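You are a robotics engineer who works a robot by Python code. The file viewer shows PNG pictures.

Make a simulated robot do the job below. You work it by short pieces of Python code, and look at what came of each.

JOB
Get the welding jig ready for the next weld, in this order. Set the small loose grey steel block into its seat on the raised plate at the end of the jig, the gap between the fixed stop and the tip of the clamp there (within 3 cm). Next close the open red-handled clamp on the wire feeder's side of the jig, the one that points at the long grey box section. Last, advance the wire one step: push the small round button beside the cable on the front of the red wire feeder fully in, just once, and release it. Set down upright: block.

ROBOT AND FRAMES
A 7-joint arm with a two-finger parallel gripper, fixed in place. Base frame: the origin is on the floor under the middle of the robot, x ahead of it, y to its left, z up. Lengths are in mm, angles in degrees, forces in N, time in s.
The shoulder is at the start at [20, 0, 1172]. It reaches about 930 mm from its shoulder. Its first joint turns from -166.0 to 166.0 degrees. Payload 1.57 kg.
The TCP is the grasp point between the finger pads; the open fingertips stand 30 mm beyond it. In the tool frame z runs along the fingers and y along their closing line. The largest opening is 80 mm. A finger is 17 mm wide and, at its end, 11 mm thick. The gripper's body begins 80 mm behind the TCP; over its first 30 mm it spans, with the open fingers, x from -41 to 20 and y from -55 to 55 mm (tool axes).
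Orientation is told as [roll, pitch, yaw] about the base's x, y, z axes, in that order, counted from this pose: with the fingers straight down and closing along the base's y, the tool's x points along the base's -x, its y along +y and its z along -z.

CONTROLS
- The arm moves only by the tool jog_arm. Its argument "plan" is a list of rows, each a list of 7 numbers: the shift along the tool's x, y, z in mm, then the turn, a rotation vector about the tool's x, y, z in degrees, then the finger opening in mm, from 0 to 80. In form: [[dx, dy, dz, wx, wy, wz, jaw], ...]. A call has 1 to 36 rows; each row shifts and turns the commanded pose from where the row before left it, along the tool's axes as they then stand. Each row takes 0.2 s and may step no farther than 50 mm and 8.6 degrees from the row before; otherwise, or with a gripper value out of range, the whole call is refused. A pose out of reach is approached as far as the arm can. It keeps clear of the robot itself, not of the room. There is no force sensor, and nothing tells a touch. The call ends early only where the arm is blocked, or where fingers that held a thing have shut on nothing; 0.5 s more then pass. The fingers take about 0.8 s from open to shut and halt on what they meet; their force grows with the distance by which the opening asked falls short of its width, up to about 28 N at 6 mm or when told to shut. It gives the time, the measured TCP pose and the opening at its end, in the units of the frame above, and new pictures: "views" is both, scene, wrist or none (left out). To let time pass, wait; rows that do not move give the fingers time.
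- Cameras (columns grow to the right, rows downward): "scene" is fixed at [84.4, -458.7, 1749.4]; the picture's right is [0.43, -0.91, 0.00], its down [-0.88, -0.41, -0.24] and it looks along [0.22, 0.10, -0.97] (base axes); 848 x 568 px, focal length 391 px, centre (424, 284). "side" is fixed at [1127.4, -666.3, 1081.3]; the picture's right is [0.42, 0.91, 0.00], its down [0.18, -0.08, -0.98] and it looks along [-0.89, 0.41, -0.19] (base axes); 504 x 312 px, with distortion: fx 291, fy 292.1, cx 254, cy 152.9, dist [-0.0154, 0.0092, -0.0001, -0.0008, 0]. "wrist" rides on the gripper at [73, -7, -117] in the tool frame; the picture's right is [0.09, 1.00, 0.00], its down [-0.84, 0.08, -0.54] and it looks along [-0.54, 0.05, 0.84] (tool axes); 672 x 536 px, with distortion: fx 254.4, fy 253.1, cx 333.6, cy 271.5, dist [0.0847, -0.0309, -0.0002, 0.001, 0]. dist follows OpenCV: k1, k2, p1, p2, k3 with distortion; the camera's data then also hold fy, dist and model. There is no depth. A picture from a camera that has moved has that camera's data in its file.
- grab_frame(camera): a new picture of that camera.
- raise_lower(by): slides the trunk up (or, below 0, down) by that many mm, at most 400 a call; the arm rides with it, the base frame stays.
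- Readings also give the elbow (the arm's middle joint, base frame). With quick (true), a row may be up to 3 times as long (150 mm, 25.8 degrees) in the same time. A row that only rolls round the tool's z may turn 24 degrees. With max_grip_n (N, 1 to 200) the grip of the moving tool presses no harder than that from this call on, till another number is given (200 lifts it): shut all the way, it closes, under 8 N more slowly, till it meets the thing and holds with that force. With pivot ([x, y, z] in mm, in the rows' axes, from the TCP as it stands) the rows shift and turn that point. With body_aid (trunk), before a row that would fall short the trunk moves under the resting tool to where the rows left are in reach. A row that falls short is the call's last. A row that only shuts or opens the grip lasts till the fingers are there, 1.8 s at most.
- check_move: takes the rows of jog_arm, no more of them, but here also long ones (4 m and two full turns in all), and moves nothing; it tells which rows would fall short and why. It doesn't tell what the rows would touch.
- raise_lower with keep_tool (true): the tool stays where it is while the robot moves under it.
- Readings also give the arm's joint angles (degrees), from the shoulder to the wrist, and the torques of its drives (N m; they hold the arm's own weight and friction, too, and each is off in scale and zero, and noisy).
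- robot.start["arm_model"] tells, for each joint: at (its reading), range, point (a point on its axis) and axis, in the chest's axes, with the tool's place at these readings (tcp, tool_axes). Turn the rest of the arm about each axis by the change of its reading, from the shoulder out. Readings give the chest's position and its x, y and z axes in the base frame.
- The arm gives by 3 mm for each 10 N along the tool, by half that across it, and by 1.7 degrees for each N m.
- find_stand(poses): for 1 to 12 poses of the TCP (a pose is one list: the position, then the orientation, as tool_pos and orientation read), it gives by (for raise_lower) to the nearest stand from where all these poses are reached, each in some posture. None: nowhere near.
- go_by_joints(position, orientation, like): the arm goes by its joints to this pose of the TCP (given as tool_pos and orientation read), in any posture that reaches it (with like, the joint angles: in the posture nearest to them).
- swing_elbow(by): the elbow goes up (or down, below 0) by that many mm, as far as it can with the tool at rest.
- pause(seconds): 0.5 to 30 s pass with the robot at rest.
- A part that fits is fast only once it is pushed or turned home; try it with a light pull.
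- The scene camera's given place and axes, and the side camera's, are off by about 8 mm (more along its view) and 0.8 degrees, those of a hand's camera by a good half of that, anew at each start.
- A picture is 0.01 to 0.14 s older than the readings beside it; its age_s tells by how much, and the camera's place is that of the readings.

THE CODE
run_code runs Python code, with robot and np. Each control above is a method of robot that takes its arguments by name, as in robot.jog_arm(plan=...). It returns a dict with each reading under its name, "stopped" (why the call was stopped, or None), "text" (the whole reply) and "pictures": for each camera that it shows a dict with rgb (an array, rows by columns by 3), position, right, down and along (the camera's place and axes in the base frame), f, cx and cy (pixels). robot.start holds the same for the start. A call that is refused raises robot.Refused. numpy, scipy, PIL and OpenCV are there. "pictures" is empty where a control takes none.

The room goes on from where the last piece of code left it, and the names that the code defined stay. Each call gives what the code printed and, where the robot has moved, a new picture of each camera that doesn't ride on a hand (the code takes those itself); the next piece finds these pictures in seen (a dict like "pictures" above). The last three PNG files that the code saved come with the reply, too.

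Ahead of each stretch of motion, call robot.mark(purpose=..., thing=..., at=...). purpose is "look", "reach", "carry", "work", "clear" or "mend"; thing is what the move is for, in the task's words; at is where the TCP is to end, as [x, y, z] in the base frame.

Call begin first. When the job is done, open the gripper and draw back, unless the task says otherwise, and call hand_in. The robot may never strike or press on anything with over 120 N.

Request:
begin()

```text
The code runs in /workdir/runs/start0.
time_s: 0.0
tool_pos: [371.1, -39.1, 1157.3]
orientation: [0.0, 0.1, 0.0]
finger_gap: 80.0
joint angles: [3.0, 1.7, -3.5, 119.6, 0.1, 58.7, -6.5]
joint torques: [-0.01, -7.79, -0.35, -6.62, -0.07, 0.12, -0.14]
elbow: [63.0, -4.7, 1529.5]
trunk travel left (down, up): [-352.0, 128.0]
chest position: [-1.2, -1.0, 1172.0]
chest axes: [[1.0, 0.0, 0.0], [0.0, 1.0, 0.0], [0.0, 0.0, 1.0]]
at 0 s; pictures: scene, side
```

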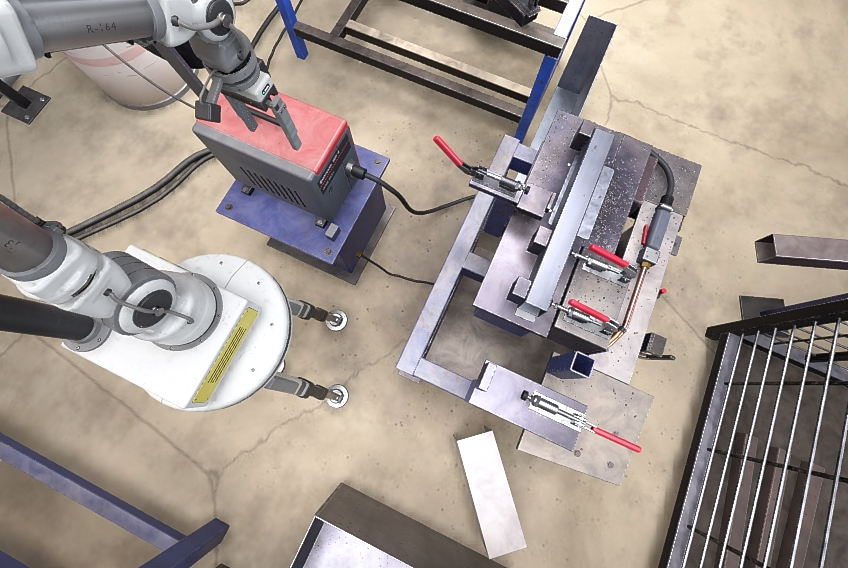

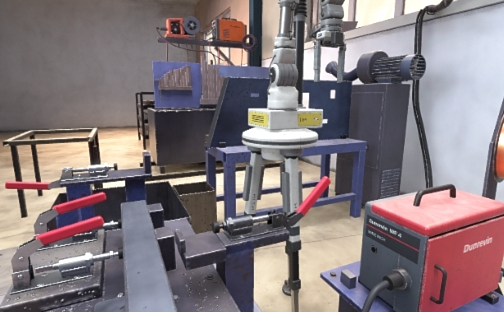

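```python
import numpy as np, cv2, json
from PIL import Image
st=robot.start
print({k:v for k,v in st.items() if k not in('pictures',)})
for k,p in st['pictures'].items():
    print(k,{a:b for a,b in p.items() if a!='rgb'})
w=robot.grab_frame(camera='wrist')
print(w.keys(), w['text'])
pw=w['pictures']['wrist']
print({a:b for a,b in pw.items() if a!='rgb'})
Image.fromarray(pw['rgb']).resize((1344,1072),Image.LANCZOS).save('w.png')
def crop(p,x0,y0,x1,y1,s,name):
    im=Image.fromarray(p['rgb'][y0:y1,x0:x1]).resize(((x1-x0)*s,(y1-y0)*s),Image.BICUBIC)
    im.save(name)
S0=st['pictures']['scene'];D0=st['pictures']['side']
crop(S0,180,60,420,300,5,'a.png')
crop(D0,0,0,504,312,3,'b.png')
```

```text
{'stopped': None, 'text': 'time_s: 0.0\ntool_pos: [371.1, -39.1, 1157.3]\norientation: [0.0, 0.1, 0.0]\nfinger_gap: 80.0\njoint angles: [3.0, 1.7, -3.5, 119.6, 0.1, 58.7, -6.5]\njoint torques: [-0.01, -7.79, -0.35, -6.62, -0.07, 0.12, -0.14]\nelbow: [63.0, -4.7, 1529.5]\ntrunk travel left (down, up): [-352.0, 128.0]\nchest position: [-1.2, -1.0, 1172.0]\nchest axes: [[1.0, 0.0, 0.0], [0.0, 1.0, 0.0], [0.0, 0.0, 1.0]]', 'time_s': 0.0, 'tool_pos': [371.1, -39.1, 1157.3], 'orientation': [0.0, 0.1, 0.0], 'finger_gap': 80.0, 'joint angles': [3.0, 1.7, -3.5, 119.6, 0.1, 58.7, -6.5], 'joint torques': [-0.01, -7.79, -0.35, -6.62, -0.07, 0.12, -0.14], 'elbow': [63.0, -4.7, 1529.5], 'trunk travel left (down, up)': [-352.0, 128.0], 'chest position': [-1.2, -1.0, 1172.0], 'chest axes': [[1.0, 0.0, 0.0], [0.0, 1.0, 0.0], [0.0, 0.0, 1.0]], 'arm_model': {'at': [2.98, 1.68, -3.46, 119.63, 0.12, 58.69, -6.5], 'range': [[-164.0, 164.0], [-84.0, 118.0], [-147.0, 147.0], [2.0, 147.0], [-164.0, 164.0], [-115.0, 115.0], [-172.0, 172.0]], 'point': [[20.0, 0.0, -140.0], [20.0, 0.0, 0.0], [23.2, -0.2, 108.0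], [64.5, -4.4, 358.8], [174.5, -16.8, 331.5], [370.8, -39.2, 211.4], [370.8, -39.2, 141.4]], 'axis': [[0.0, 0.0, -1.0], [0.052, 0.9986, 0.0], [0.0292, -0.0015, 0.9996], [0.1121, 0.9937, -0.0018], [0.8489, -0.0967, -0.5196], [0.1132, 0.9936, 0.0], [0.0, 0.0, -1.0]], 'slides': [False, False, False, False, False, False, False], 'tcp': [370.8, -39.2, -13.6], 'tool_axes': [[-1.0, 0.0, 0.0], [0.0, 1.0, 0.0], [0.0, 0.0, -1.0]]}}
scene {'position': array([  84.4, -458.7, 1749.4]), 'right': array([ 0.4252, -0.9051,  0.    ]), 'down': array([-0.8776, -0.4122, -0.2448]), 'along': array([ 0.2216,  0.1041, -0.9696]), 'f': 390.8, 'cx': 424.0, 'cy': 284.0, 'age_s': 0.097}
wrist {'position': array([ 298.6,  -46.2, 1276.3]), 'right': array([-0.0906,  0.9958,  0.    ]), 'down': array([0.8383, 0.0762, 0.5399]), 'along': array([ 0.5377,  0.049 , -0.8417]), 'f': 254.4, 'cx': 333.6, 'cy': 271.5, 'fy': 253.1, 'dist': array([ 0.0847, -0.0309, -0.0002,  0.001 ,  0.    ]), 'model': 'radial', 'age_s': 0.102}
side {'position': array([1127.4, -666.3, 1081.3]), 'right': array([0.4168, 0.909 , 0.    ]), 'down': array([ 0.1755, -0.0805, -0.9812]), 'along': array([-0.8919,  0.4089, -0.193 ]), 'f': 291.0, 'cx': 254.0, 'cy': 152.9, 'fy': 292.1, 'dist': array([-0.0154,  0.0092, -0.0001, -0.0008,  0.    ]), 'model': 'radial', 'age_s': 0.094}
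dict_keys(['stopped', 'text', 'taken', 'pictures']) taken
{'position': array([ 298.6,  -46.2, 1276.3]), 'right': array([-0.0906,  0.9958,  0.    ]), 'down': array([0.8383, 0.0762, 0.5399]), 'along': array([ 0.5377,  0.049 , -0.8417]), 'f': 254.4, 'cx': 333.6, 'cy': 271.5, 'fy': 253.1, 'dist': array([ 0.0847, -0.0309, -0.0002,  0.001 ,  0.    ]), 'model': 'radial', 'age_s': 0.102}
at 0 s; pictures: w.png, a.png, b.png
```

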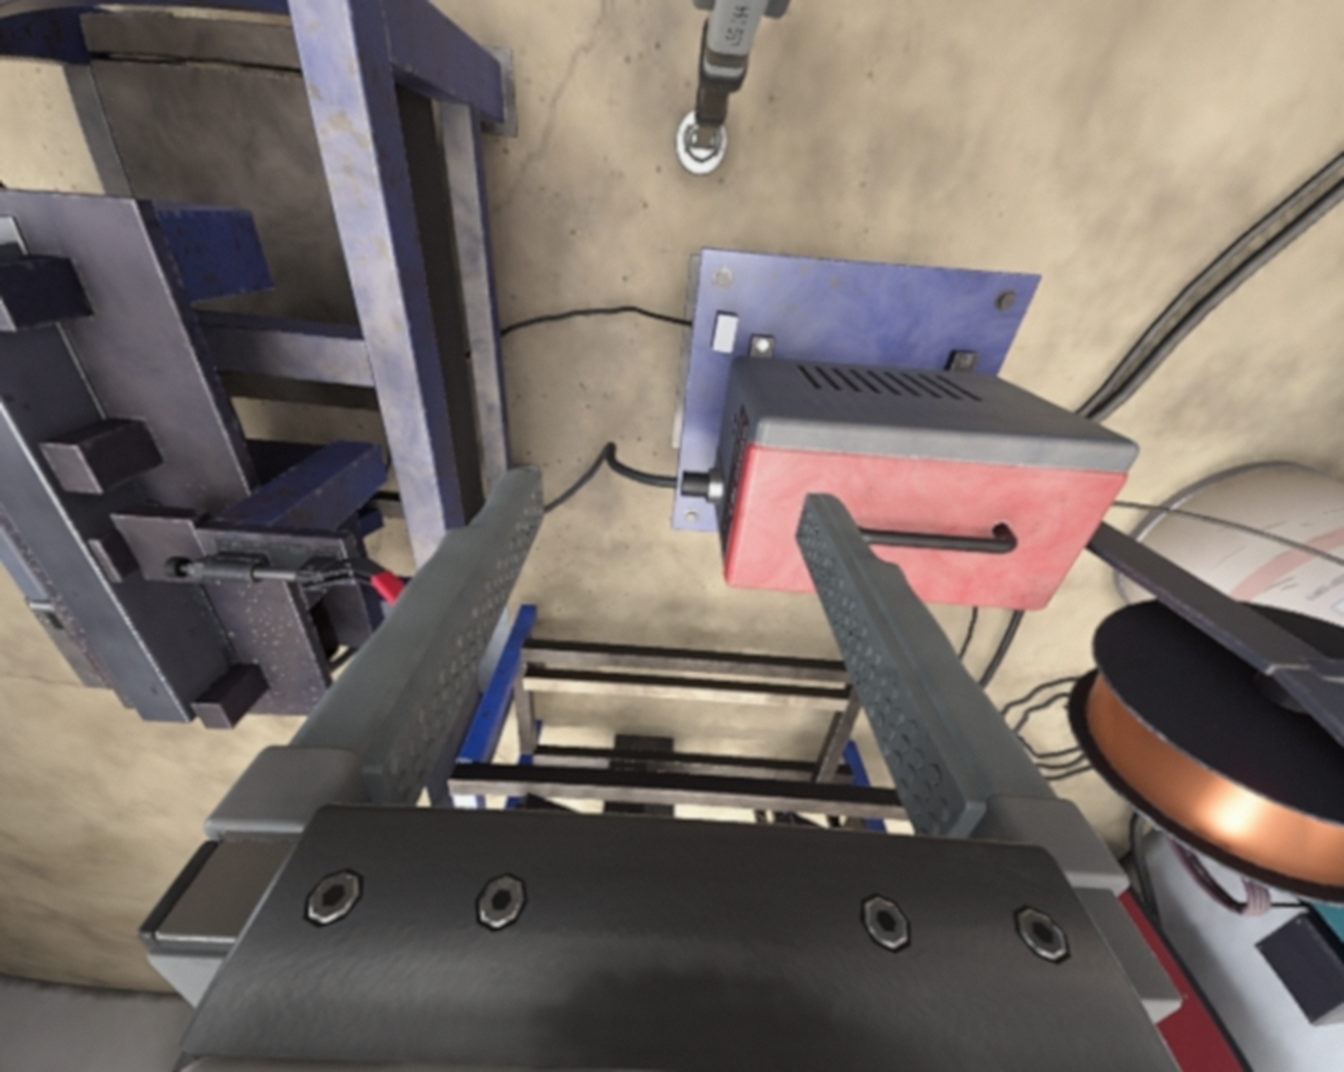

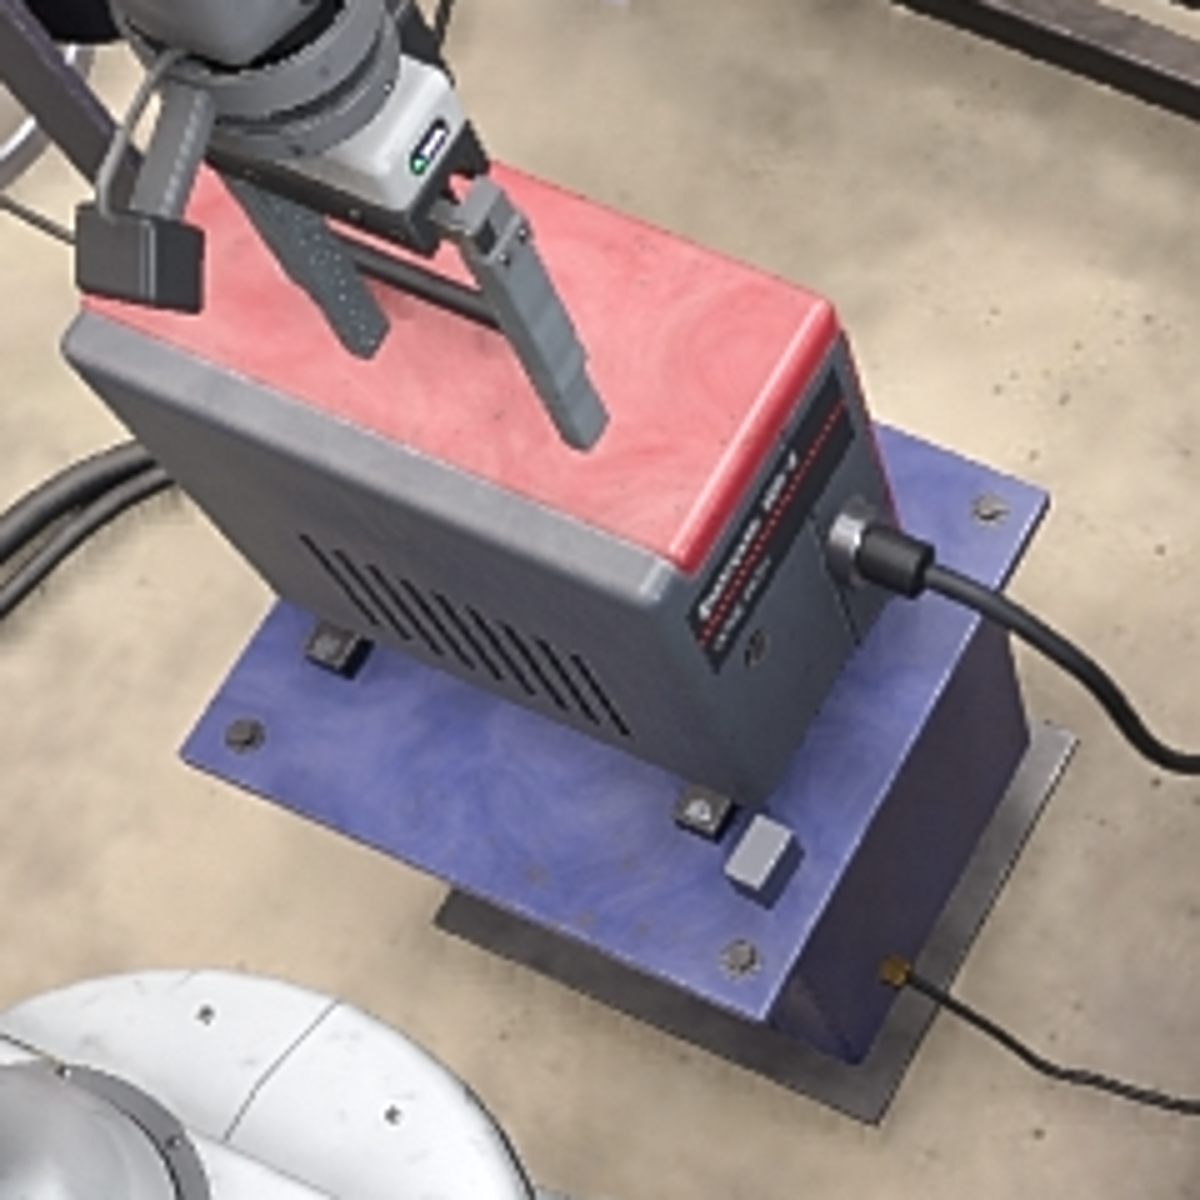

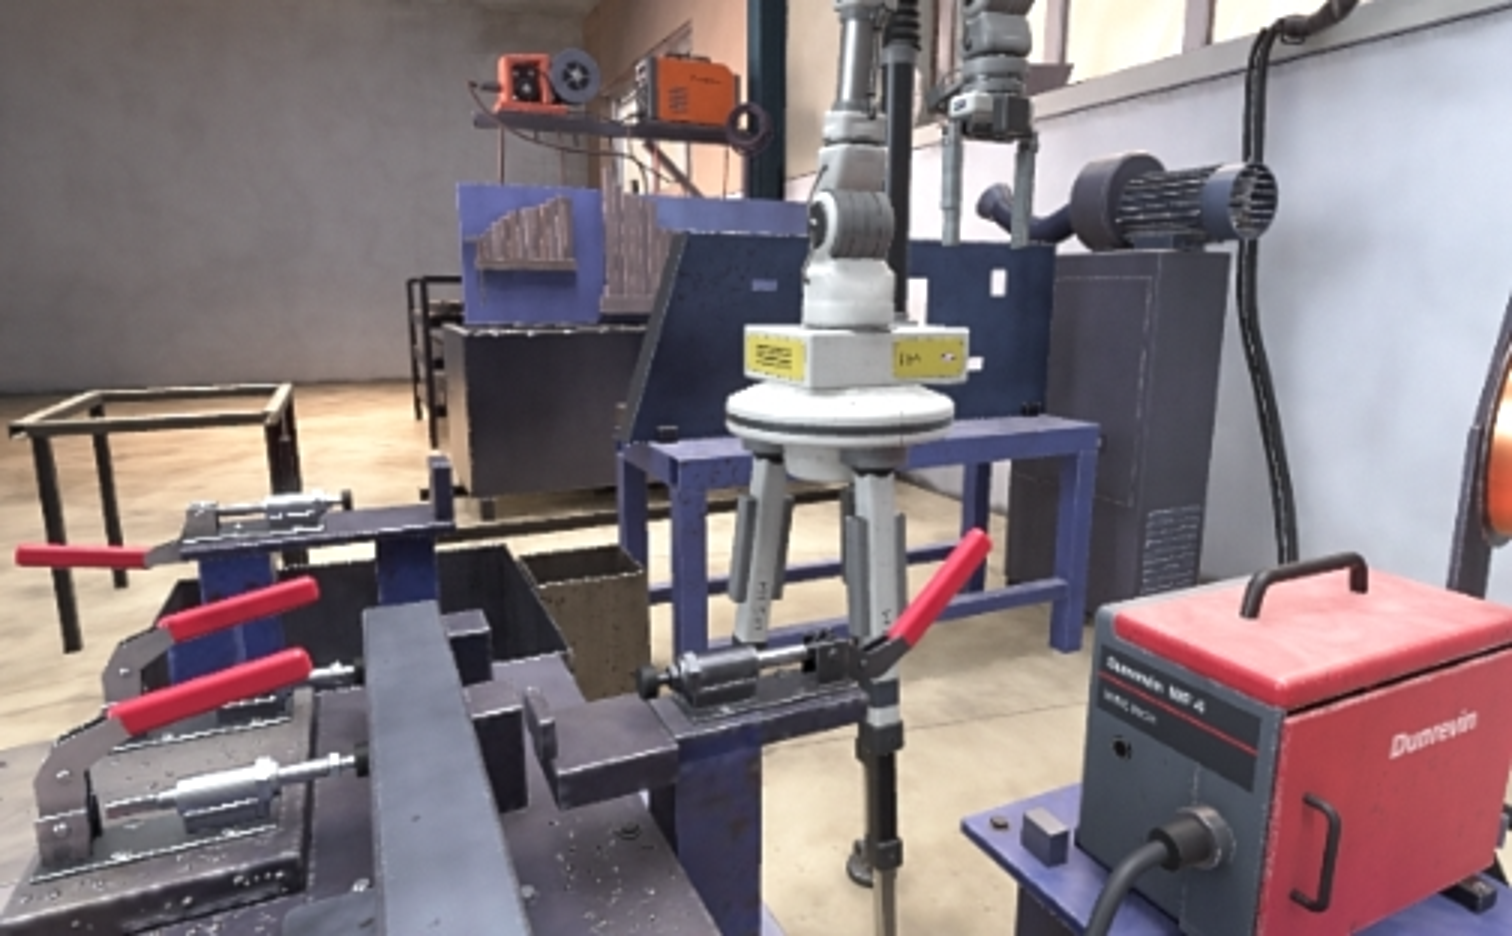

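```python
W0=pw
crop(S0,420,110,600,260,7,'a.png')
crop(S0,450,330,660,480,6,'b.png')
crop(D0,160,160,350,290,7,'c.png')
```

```text
at 0 s; pictures: a.png, b.png, c.png
```

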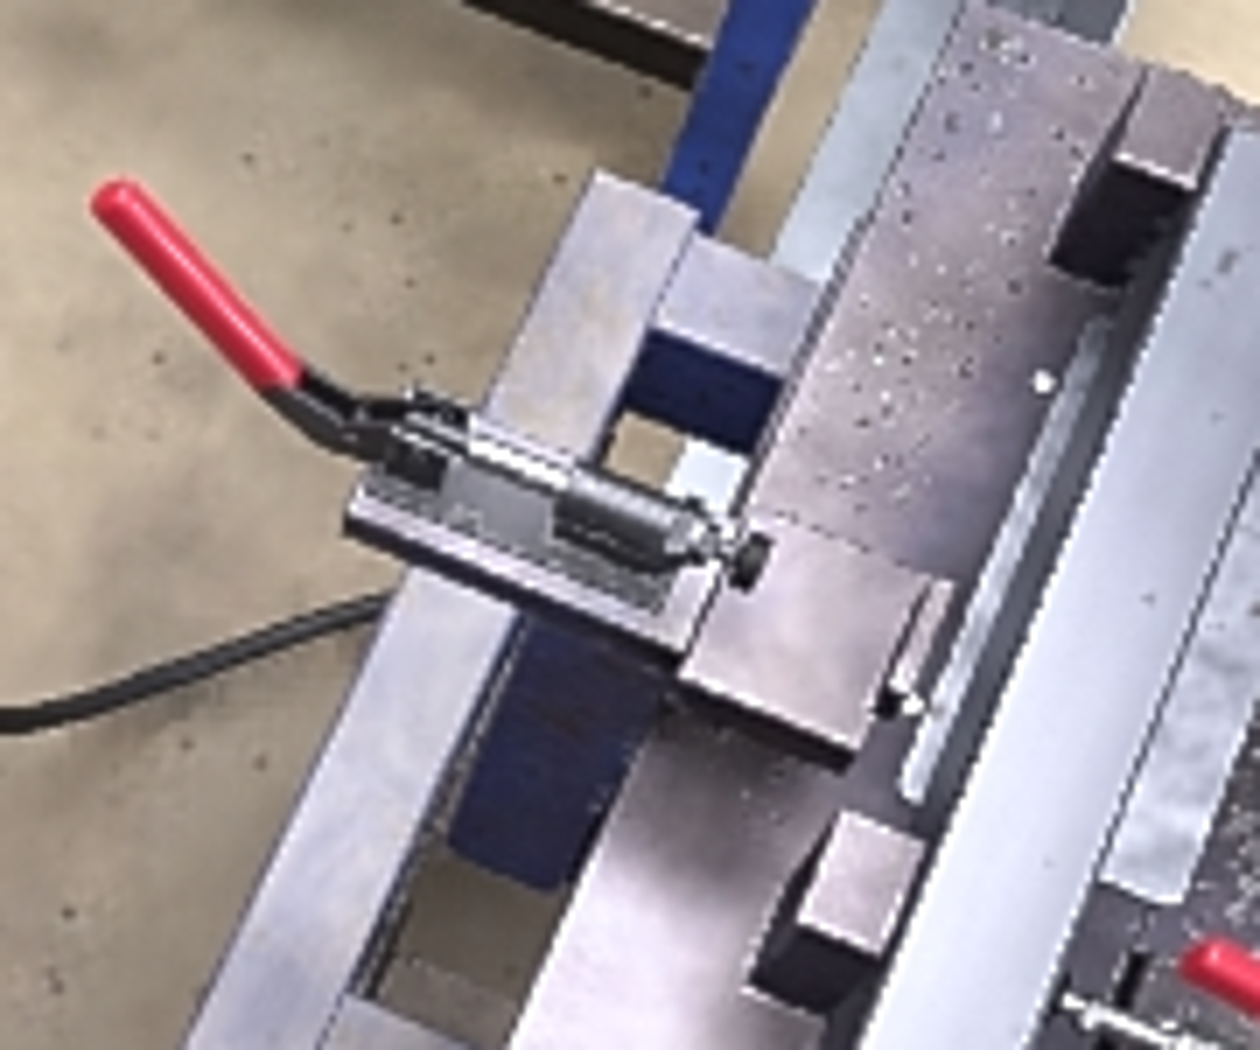

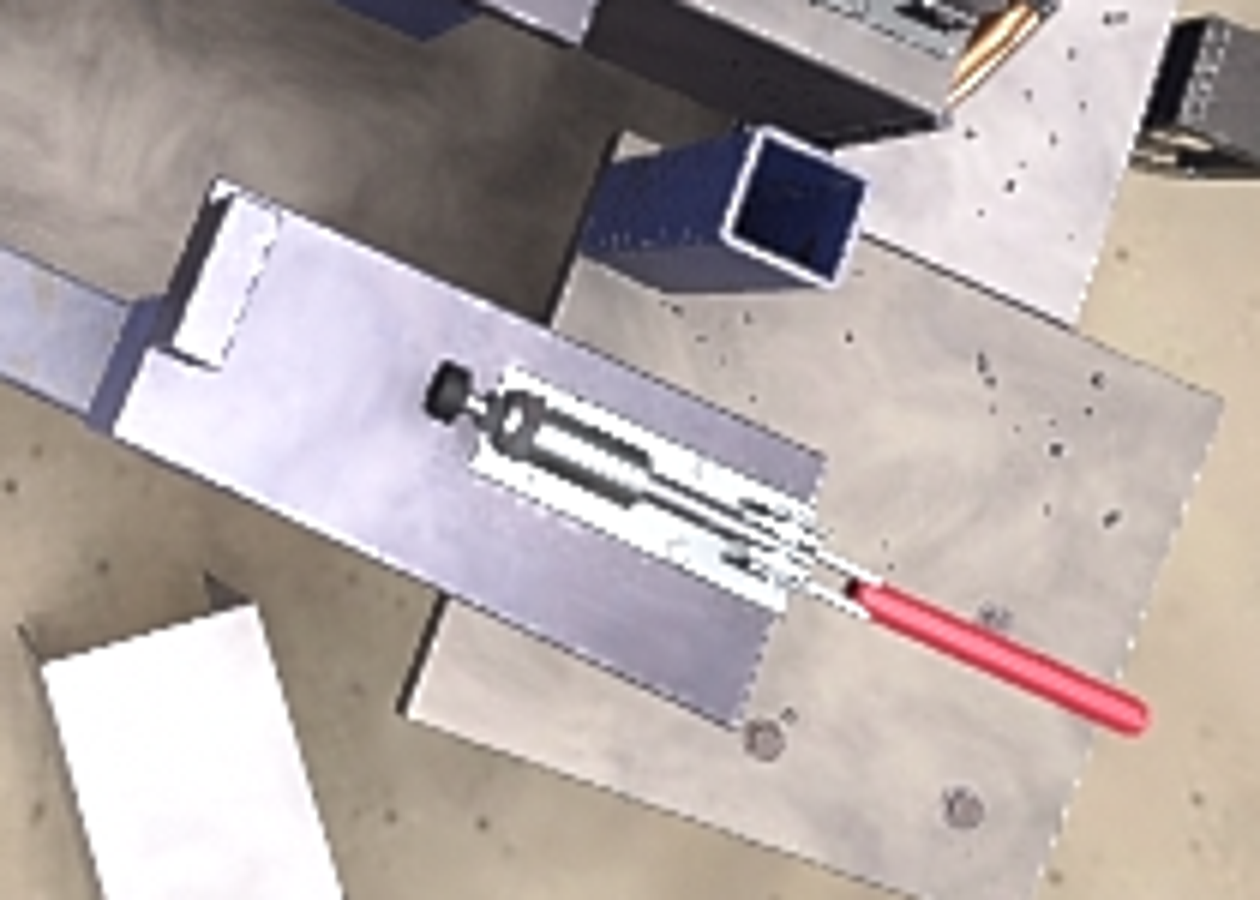

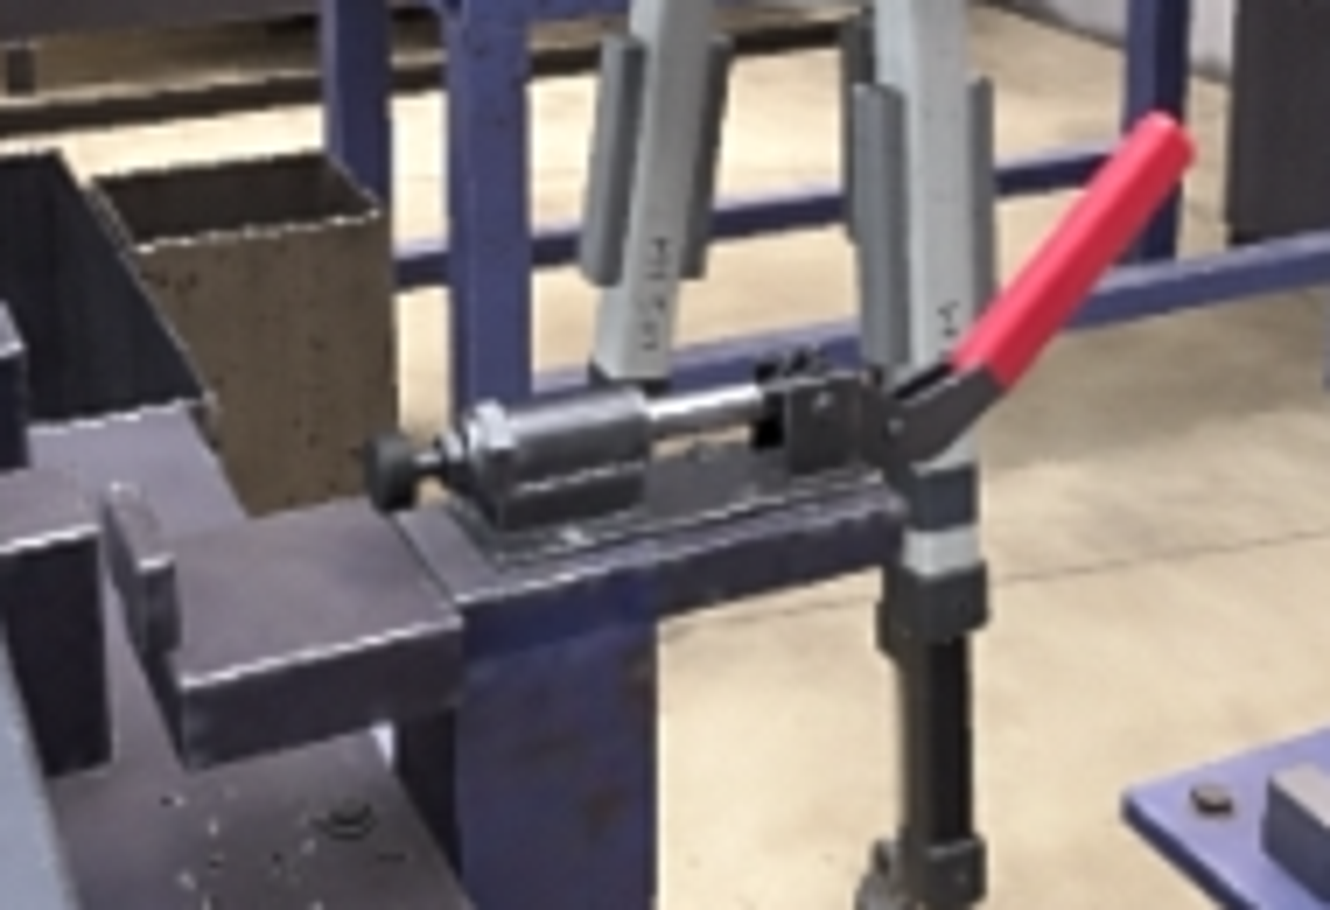

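```python
crop(D0,0,140,170,300,7,'a.png')
crop(D0,310,190,450,312,9,'b.png')
crop(W0,320,110,420,290,7,'c.png')
def ray(p,u,v):
    fy=p.get('fy',p['f'])
    K=np.array([[p['f'],0,p['cx']],[0,fy,p['cy']],[0,0,1.]])
    d=np.array(p.get('dist',np.zeros(5)),float)
    x,y=cv2.undistortPointsIter(np.array([[[u,v]]],float),K,d,None,None,(3,100,1e-9))[0,0]
    r=np.array(p['along'])+x*np.array(p['right'])+y*np.array(p['down'])
    return np.array(p['position'],float),r/np.linalg.norm(r)
def proj(p,X):
    X=np.atleast_2d(np.array(X,float))-p['position']
    c=np.stack([X@p['right'],X@p['down'],X@p['along']],1)
    fy=p.get('fy',p['f'])
    K=np.array([[p['f'],0,p['cx']],[0,fy,p['cy']],[0,0,1.]])
    d=np.array(p.get('dist',np.zeros(5)),float)
    return cv2.projectPoints(c,np.zeros(3),np.zeros(3),K,d)[0][:,0].squeeze()
def tri(*obs):
    A=np.zeros((3,3));b=np.zeros(3);R=[]
    for p,u,v in obs:
        o,r=ray(p,u,v);M=np.eye(3)-np.outer(r,r);A+=M;b+=M@o;R.append((o,M))
    X=np.linalg.solve(A,b)
    return X.round(1),[round(float(np.linalg.norm(M@(X-o))),1) for o,M in R]
def onz(p,u,v,z,ax=2):
    o,r=ray(p,u,v);return (o+r*(z-o[ax])/r[ax]).round(1)
def c2(x0,y0,s,u,v): return (x0+(u+.5)/s-.5,y0+(v+.5)/s-.5)
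```

```text
at 0 s; pictures: a.png, b.png, c.png
```

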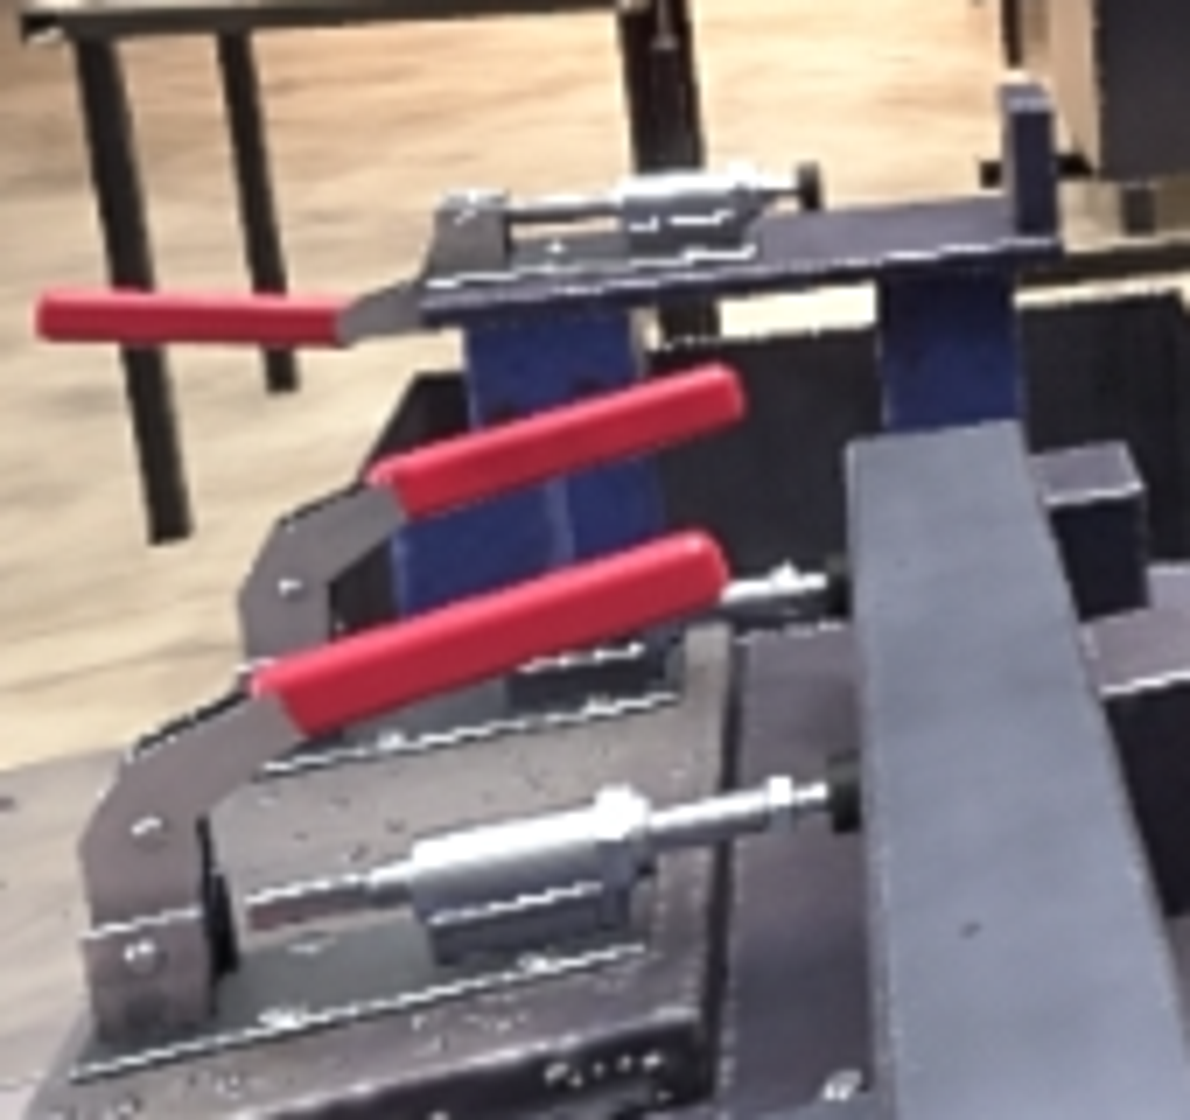

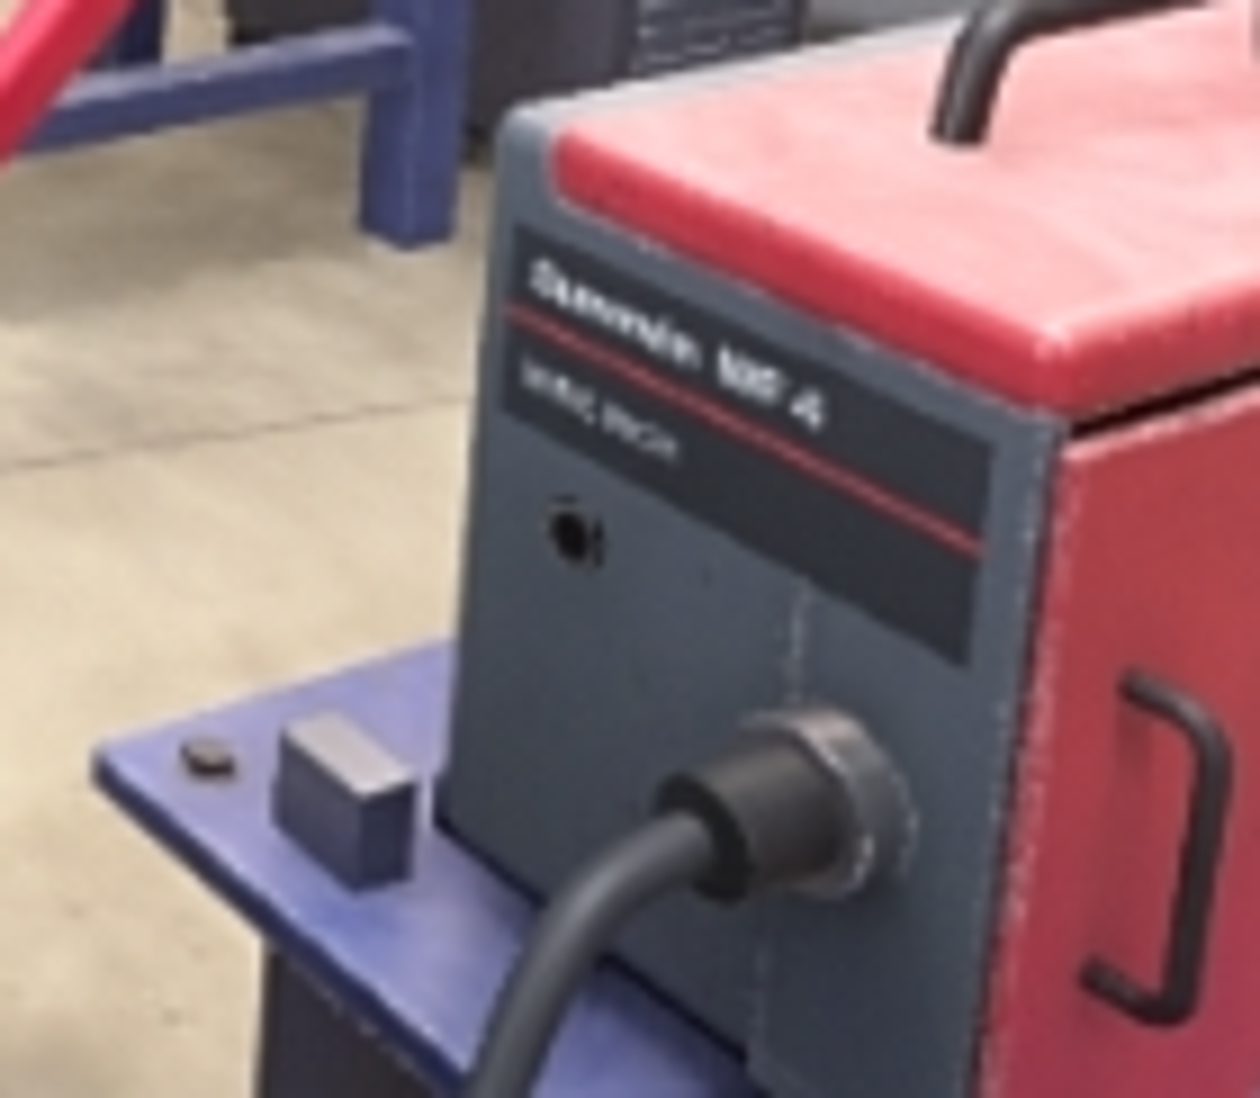

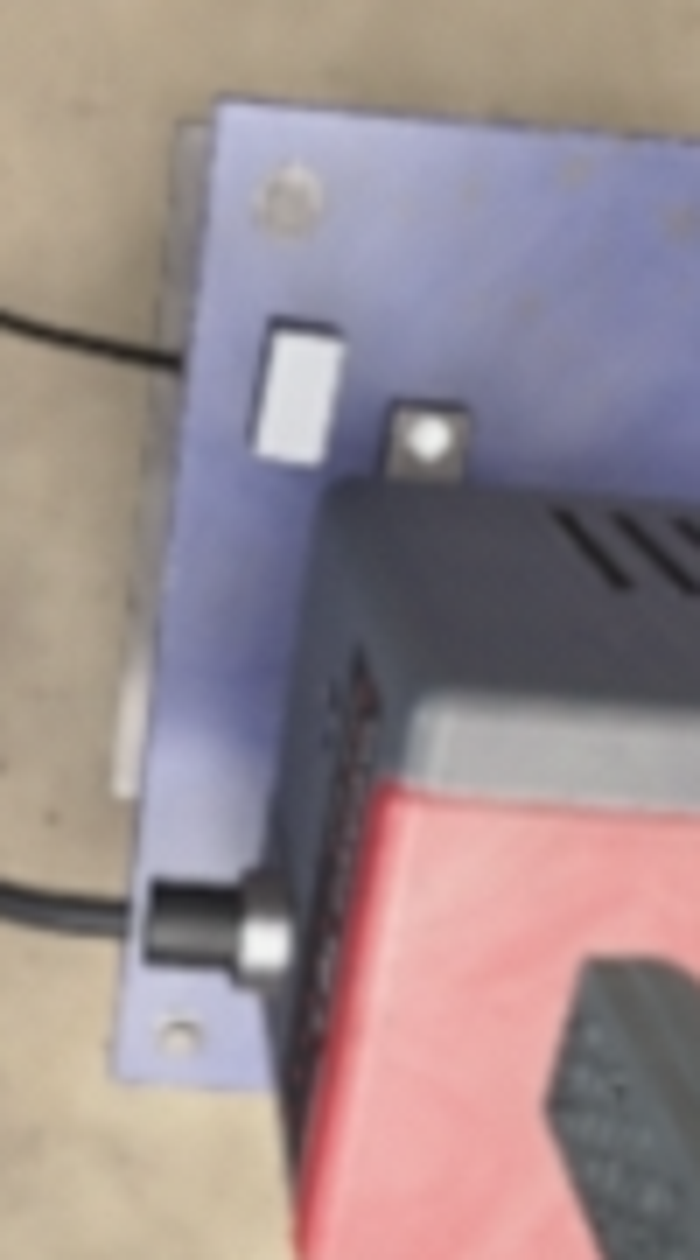

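```python
sA=lambda u,v:(S0,*c2(180,60,5,u,v))
sB=lambda u,v:(S0,*c2(420,110,7,u,v))
sC=lambda u,v:(S0,*c2(450,330,6,u,v))
dA=lambda u,v:(D0,*c2(0,140,7,u,v))
dB=lambda u,v:(D0,*c2(310,190,9,u,v))
dC=lambda u,v:(D0,*c2(160,160,7,u,v))
dF=lambda u,v:(D0,*c2(0,0,3,u,v))
wA=lambda u,v:(W0,*c2(320,110,7,u,v))
wF=lambda u,v:(W0,*c2(0,0,2,u,v))
P={
'plate corner':[sA(768,1020),dB(92,757),wA(218,100)],
'bolt':[sA(738,957),dB(207,752),wA(288,203)],
'blocktop':[sA(758,852),dB(347,754),wA(298,397)],
'blk -x-y':[sA(755,891),dB(282,728),wA(273,331)],
'blk -x+y':[sA(724,873),dB(333,713),wA(343,337)],
'blk +x+y':[sA(760,815),dB(415,780),wA(322,464)],
'blk +x-y':[sA(793,832),dB(360,796),wA(254,459)],
'button':[sA(755,648),dB(570,533),wA(332,710)],
'plate far':[sA(1048,495),wA(112,1083)],
'red corner near':[sA(680,560),dB(562,140),wA(390,790)],
'red corner far':[sA(828,310),dB(1050,340),wF(728,582)],
'handle tip':[sB(113,195),dC(1172,132)],
'handle red base':[sB(283,378),dC(978,372),wF(378,577)],
'pad':[sB(748,560),dC(392,472),wF(175,567)],
'plate2 corner':[sB(858,748),wF(111,515)],
'end handle tip':[sC(1148,722),dA(40,313)],
'end handle base':[sC(865,598),dA(340,322)],
'end pad':[sC(448,390),dA(808,186)],
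'stop top':[sC(226,282),dA(1025,92)],
'end plate +x+y':[sC(218,180),dA(1062,243)],
'end plate +x-y':[sC(826,460),dA(422,308)],
'closed1 tip':[(S0,589.5,246.5),dA(718,565)],
'fingertip -y':[sA(590,440),dF(951,245),wF(525,470)],
'fingertip +y':[sA(370,348),dF(1020,247),wF(820,496)],
}
for k,v in P.items(): print(k,*tri(*v))
```

```text
plate corner [325.    0.9 412.2] [10.8, 18.1, 15.9]
bolt [356.3  35.9 425. ] [13.3, 18.2, 16.6]
blocktop [423.4  47.4 462. ] [12.5, 17.6, 16.6]
blk -x-y [398.5  34.6 461.9] [14.1, 16.6, 17.1]
blk -x+y [399.3  62.  461.7] [12.1, 17.6, 16.6]
blk +x+y [448.4  60.4 462.3] [11.6, 18.5, 17.5]
blk +x-y [448.   32.  463.2] [13.0, 18.0, 17.8]
button [509.5  61.2 600.8] [11.5, 17.7, 16.2]
plate far [767.3   2.  468.9] [12.9, 12.9]
red corner near [487.2  61.4 743.1] [10.5, 15.4, 14.2]
red corner far [669.4  63.8 746.2] [9.3, 14.7, 16.4]
handle tip [ 621.8 -243.1  901.6] [9.2, 9.2]
handle red base [ 632.4 -316.9  837.3] [10.7, 13.8, 12.7]
pad [ 636.3 -504.9  840.6] [14.3, 14.8, 10.6]
plate2 corner [ 593.5 -556.1  825.3] [7.9, 7.9]
end handle tip [ 158.4 -955.8  841.1] [10.7, 10.7]
end handle base [ 155.8 -858.5  824.3] [13.0, 13.0]
end pad [ 154.4 -680.4  864.9] [13.0, 13.0]
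stop top [ 151.6 -587.2  900.1] [12.7, 12.7]
end plate +x+y [ 190.1 -578.5  837.6] [13.1, 13.1]
end plate +x-y [ 194.6 -823.2  837. ] [12.3, 12.3]
closed1 tip [ 547.5 -699.9  850.3] [13.1, 13.1]
fingertip -y [ 359.1  -86.1 1130.3] [5.7, 11.0, 9.2]
fingertip +y [ 358.2    4.8 1131.5] [5.2, 10.4, 9.8]
at 0 s; pictures: none, as the robot has not moved
```

```python
crop(S0,185,60,325,160,9,'a.png')
crop(D0,290,0,370,95,11,'b.png')
crop(W0,150,210,520,440,4,'c.png')
```

```text
at 0 s; pictures: a.png, b.png, c.png
```

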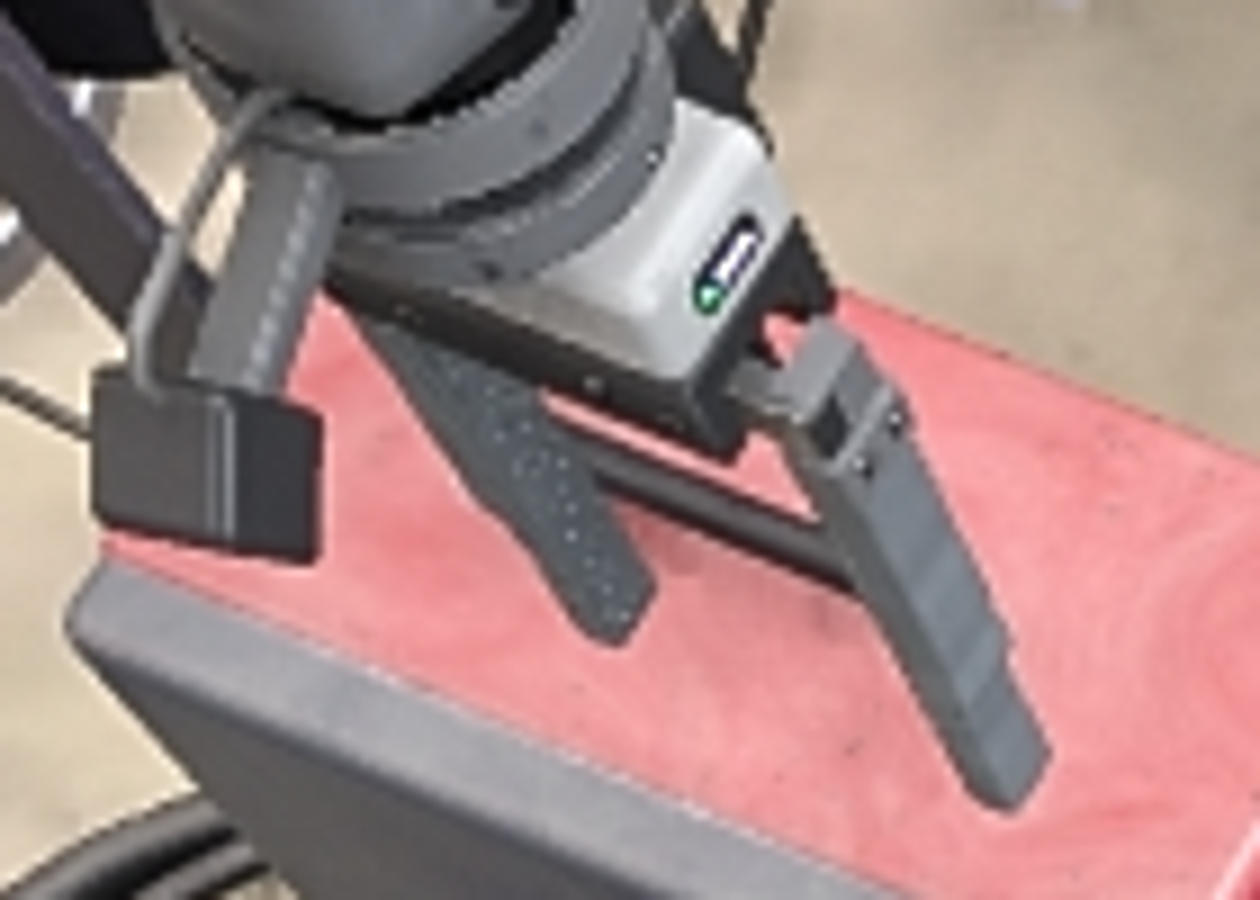

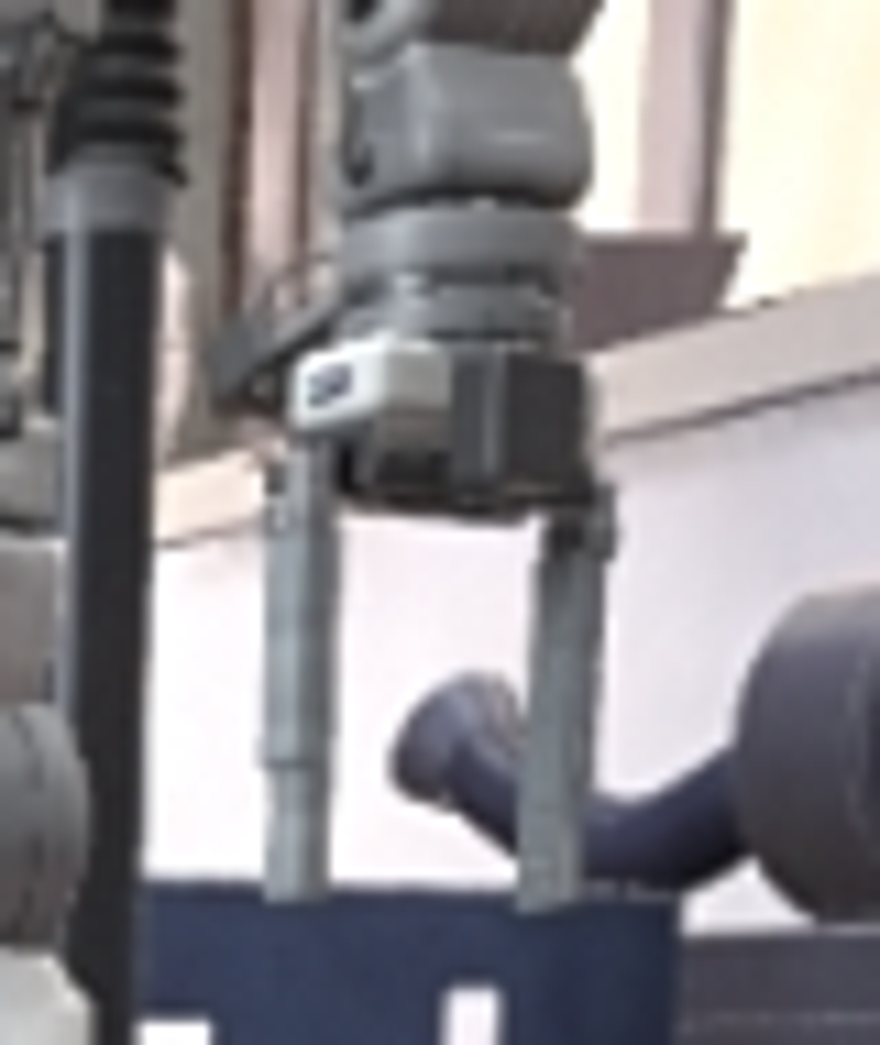

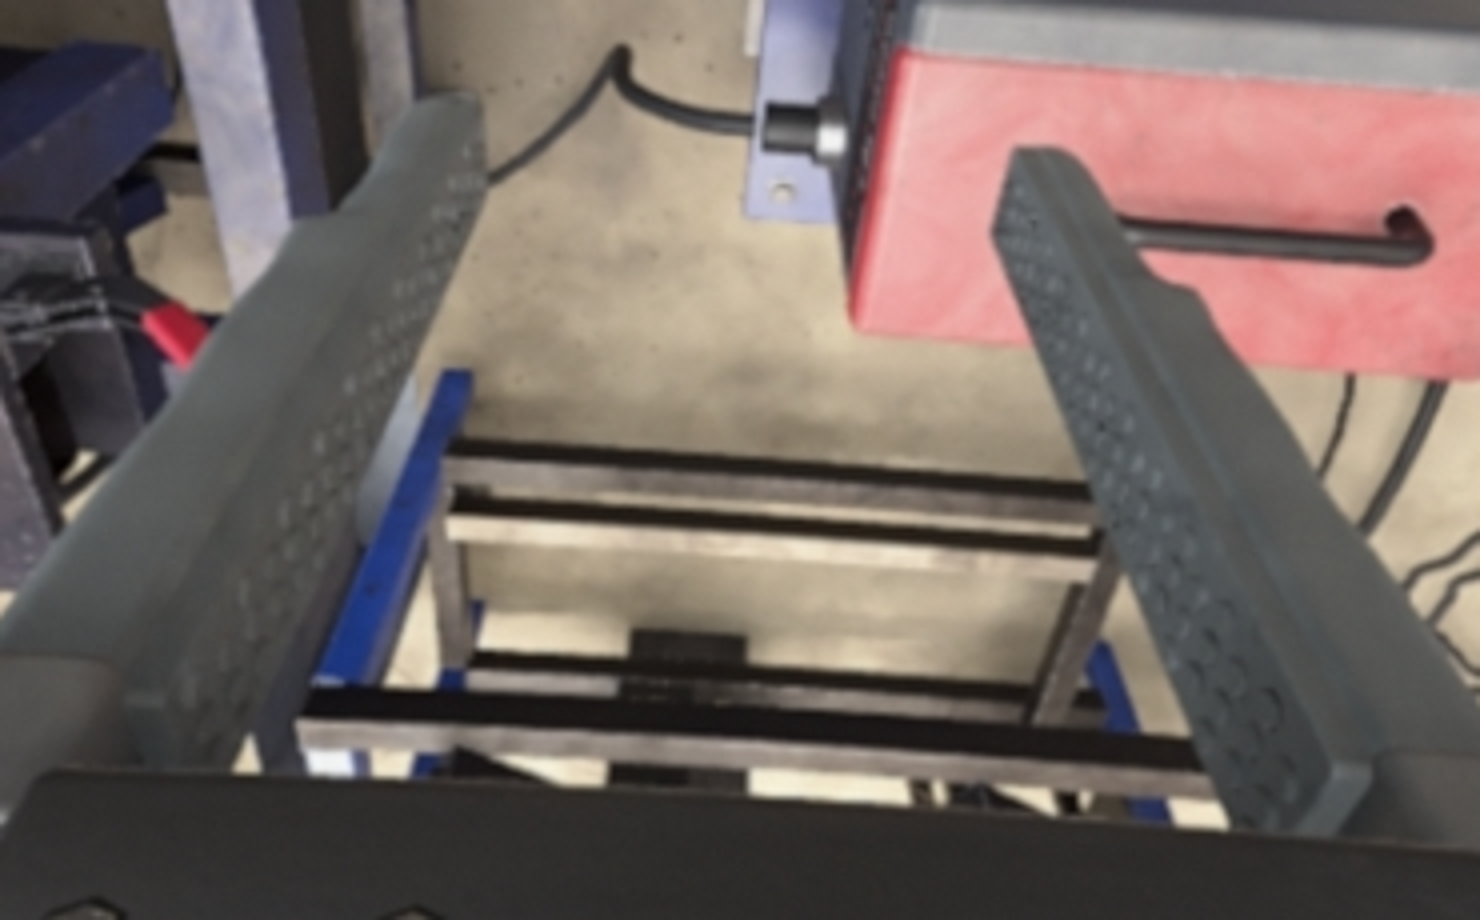

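```python
from scipy.spatial.transform import Rotation as Rot
from scipy.optimize import least_squares
R0=np.diag([-1.,1,-1])
def Rof(o): return Rot.from_euler('xyz',o,degrees=True).as_matrix()@R0
def oOf(R): return Rot.from_matrix(R@R0.T).as_euler('xyz',degrees=True)
S0['cam']='scene';D0['cam']='side';W0['cam']='wrist'
T0=(np.array(st['tool_pos']),Rof(st['orientation']))
for q in [(8.5,-40,30),(-8.5,-40,30),(8.5,40,30),(-8.5,40,30),(0,-45,30),(0,45,30),(8.5,-51,30),(-8.5,-51,30)]:
    X=T0[0]+T0[1]@np.array(q)
    print(q,((proj(W0,X)-[150,210]+.5)*4).round(),((proj(S0,X)-[185,60]+.5)*9).round(),((proj(D0,X)-[290,0]+.5)*11).round())
crop(W0,0,0,280,380,4,'c.png')
crop(S0,380,100,700,420,4,'a.png')
crop(D0,90,170,290,312,7,'b.png')
```

```text
(8.5, -40, 30) [487.  59.] [1030.  781.] [361. 892.]
(-8.5, -40, 30) [491. 156.] [1072.  713.] [399. 889.]
(8.5, 40, 30) [997. 102.] [686. 632.] [580. 898.]
(-8.5, 40, 30) [973. 194.] [729. 567.] [620. 895.]
(0, -45, 30) [457. 106.] [1073.  756.] [366. 890.]
(0, 45, 30) [1015.  152.] [687. 590.] [613. 897.]
(8.5, -51, 30) [414.  52.] [1078.  801.] [330. 891.]
(-8.5, -51, 30) [423. 150.] [1120.  734.] [367. 888.]
at 0 s; pictures: c.png, a.png, b.png
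```

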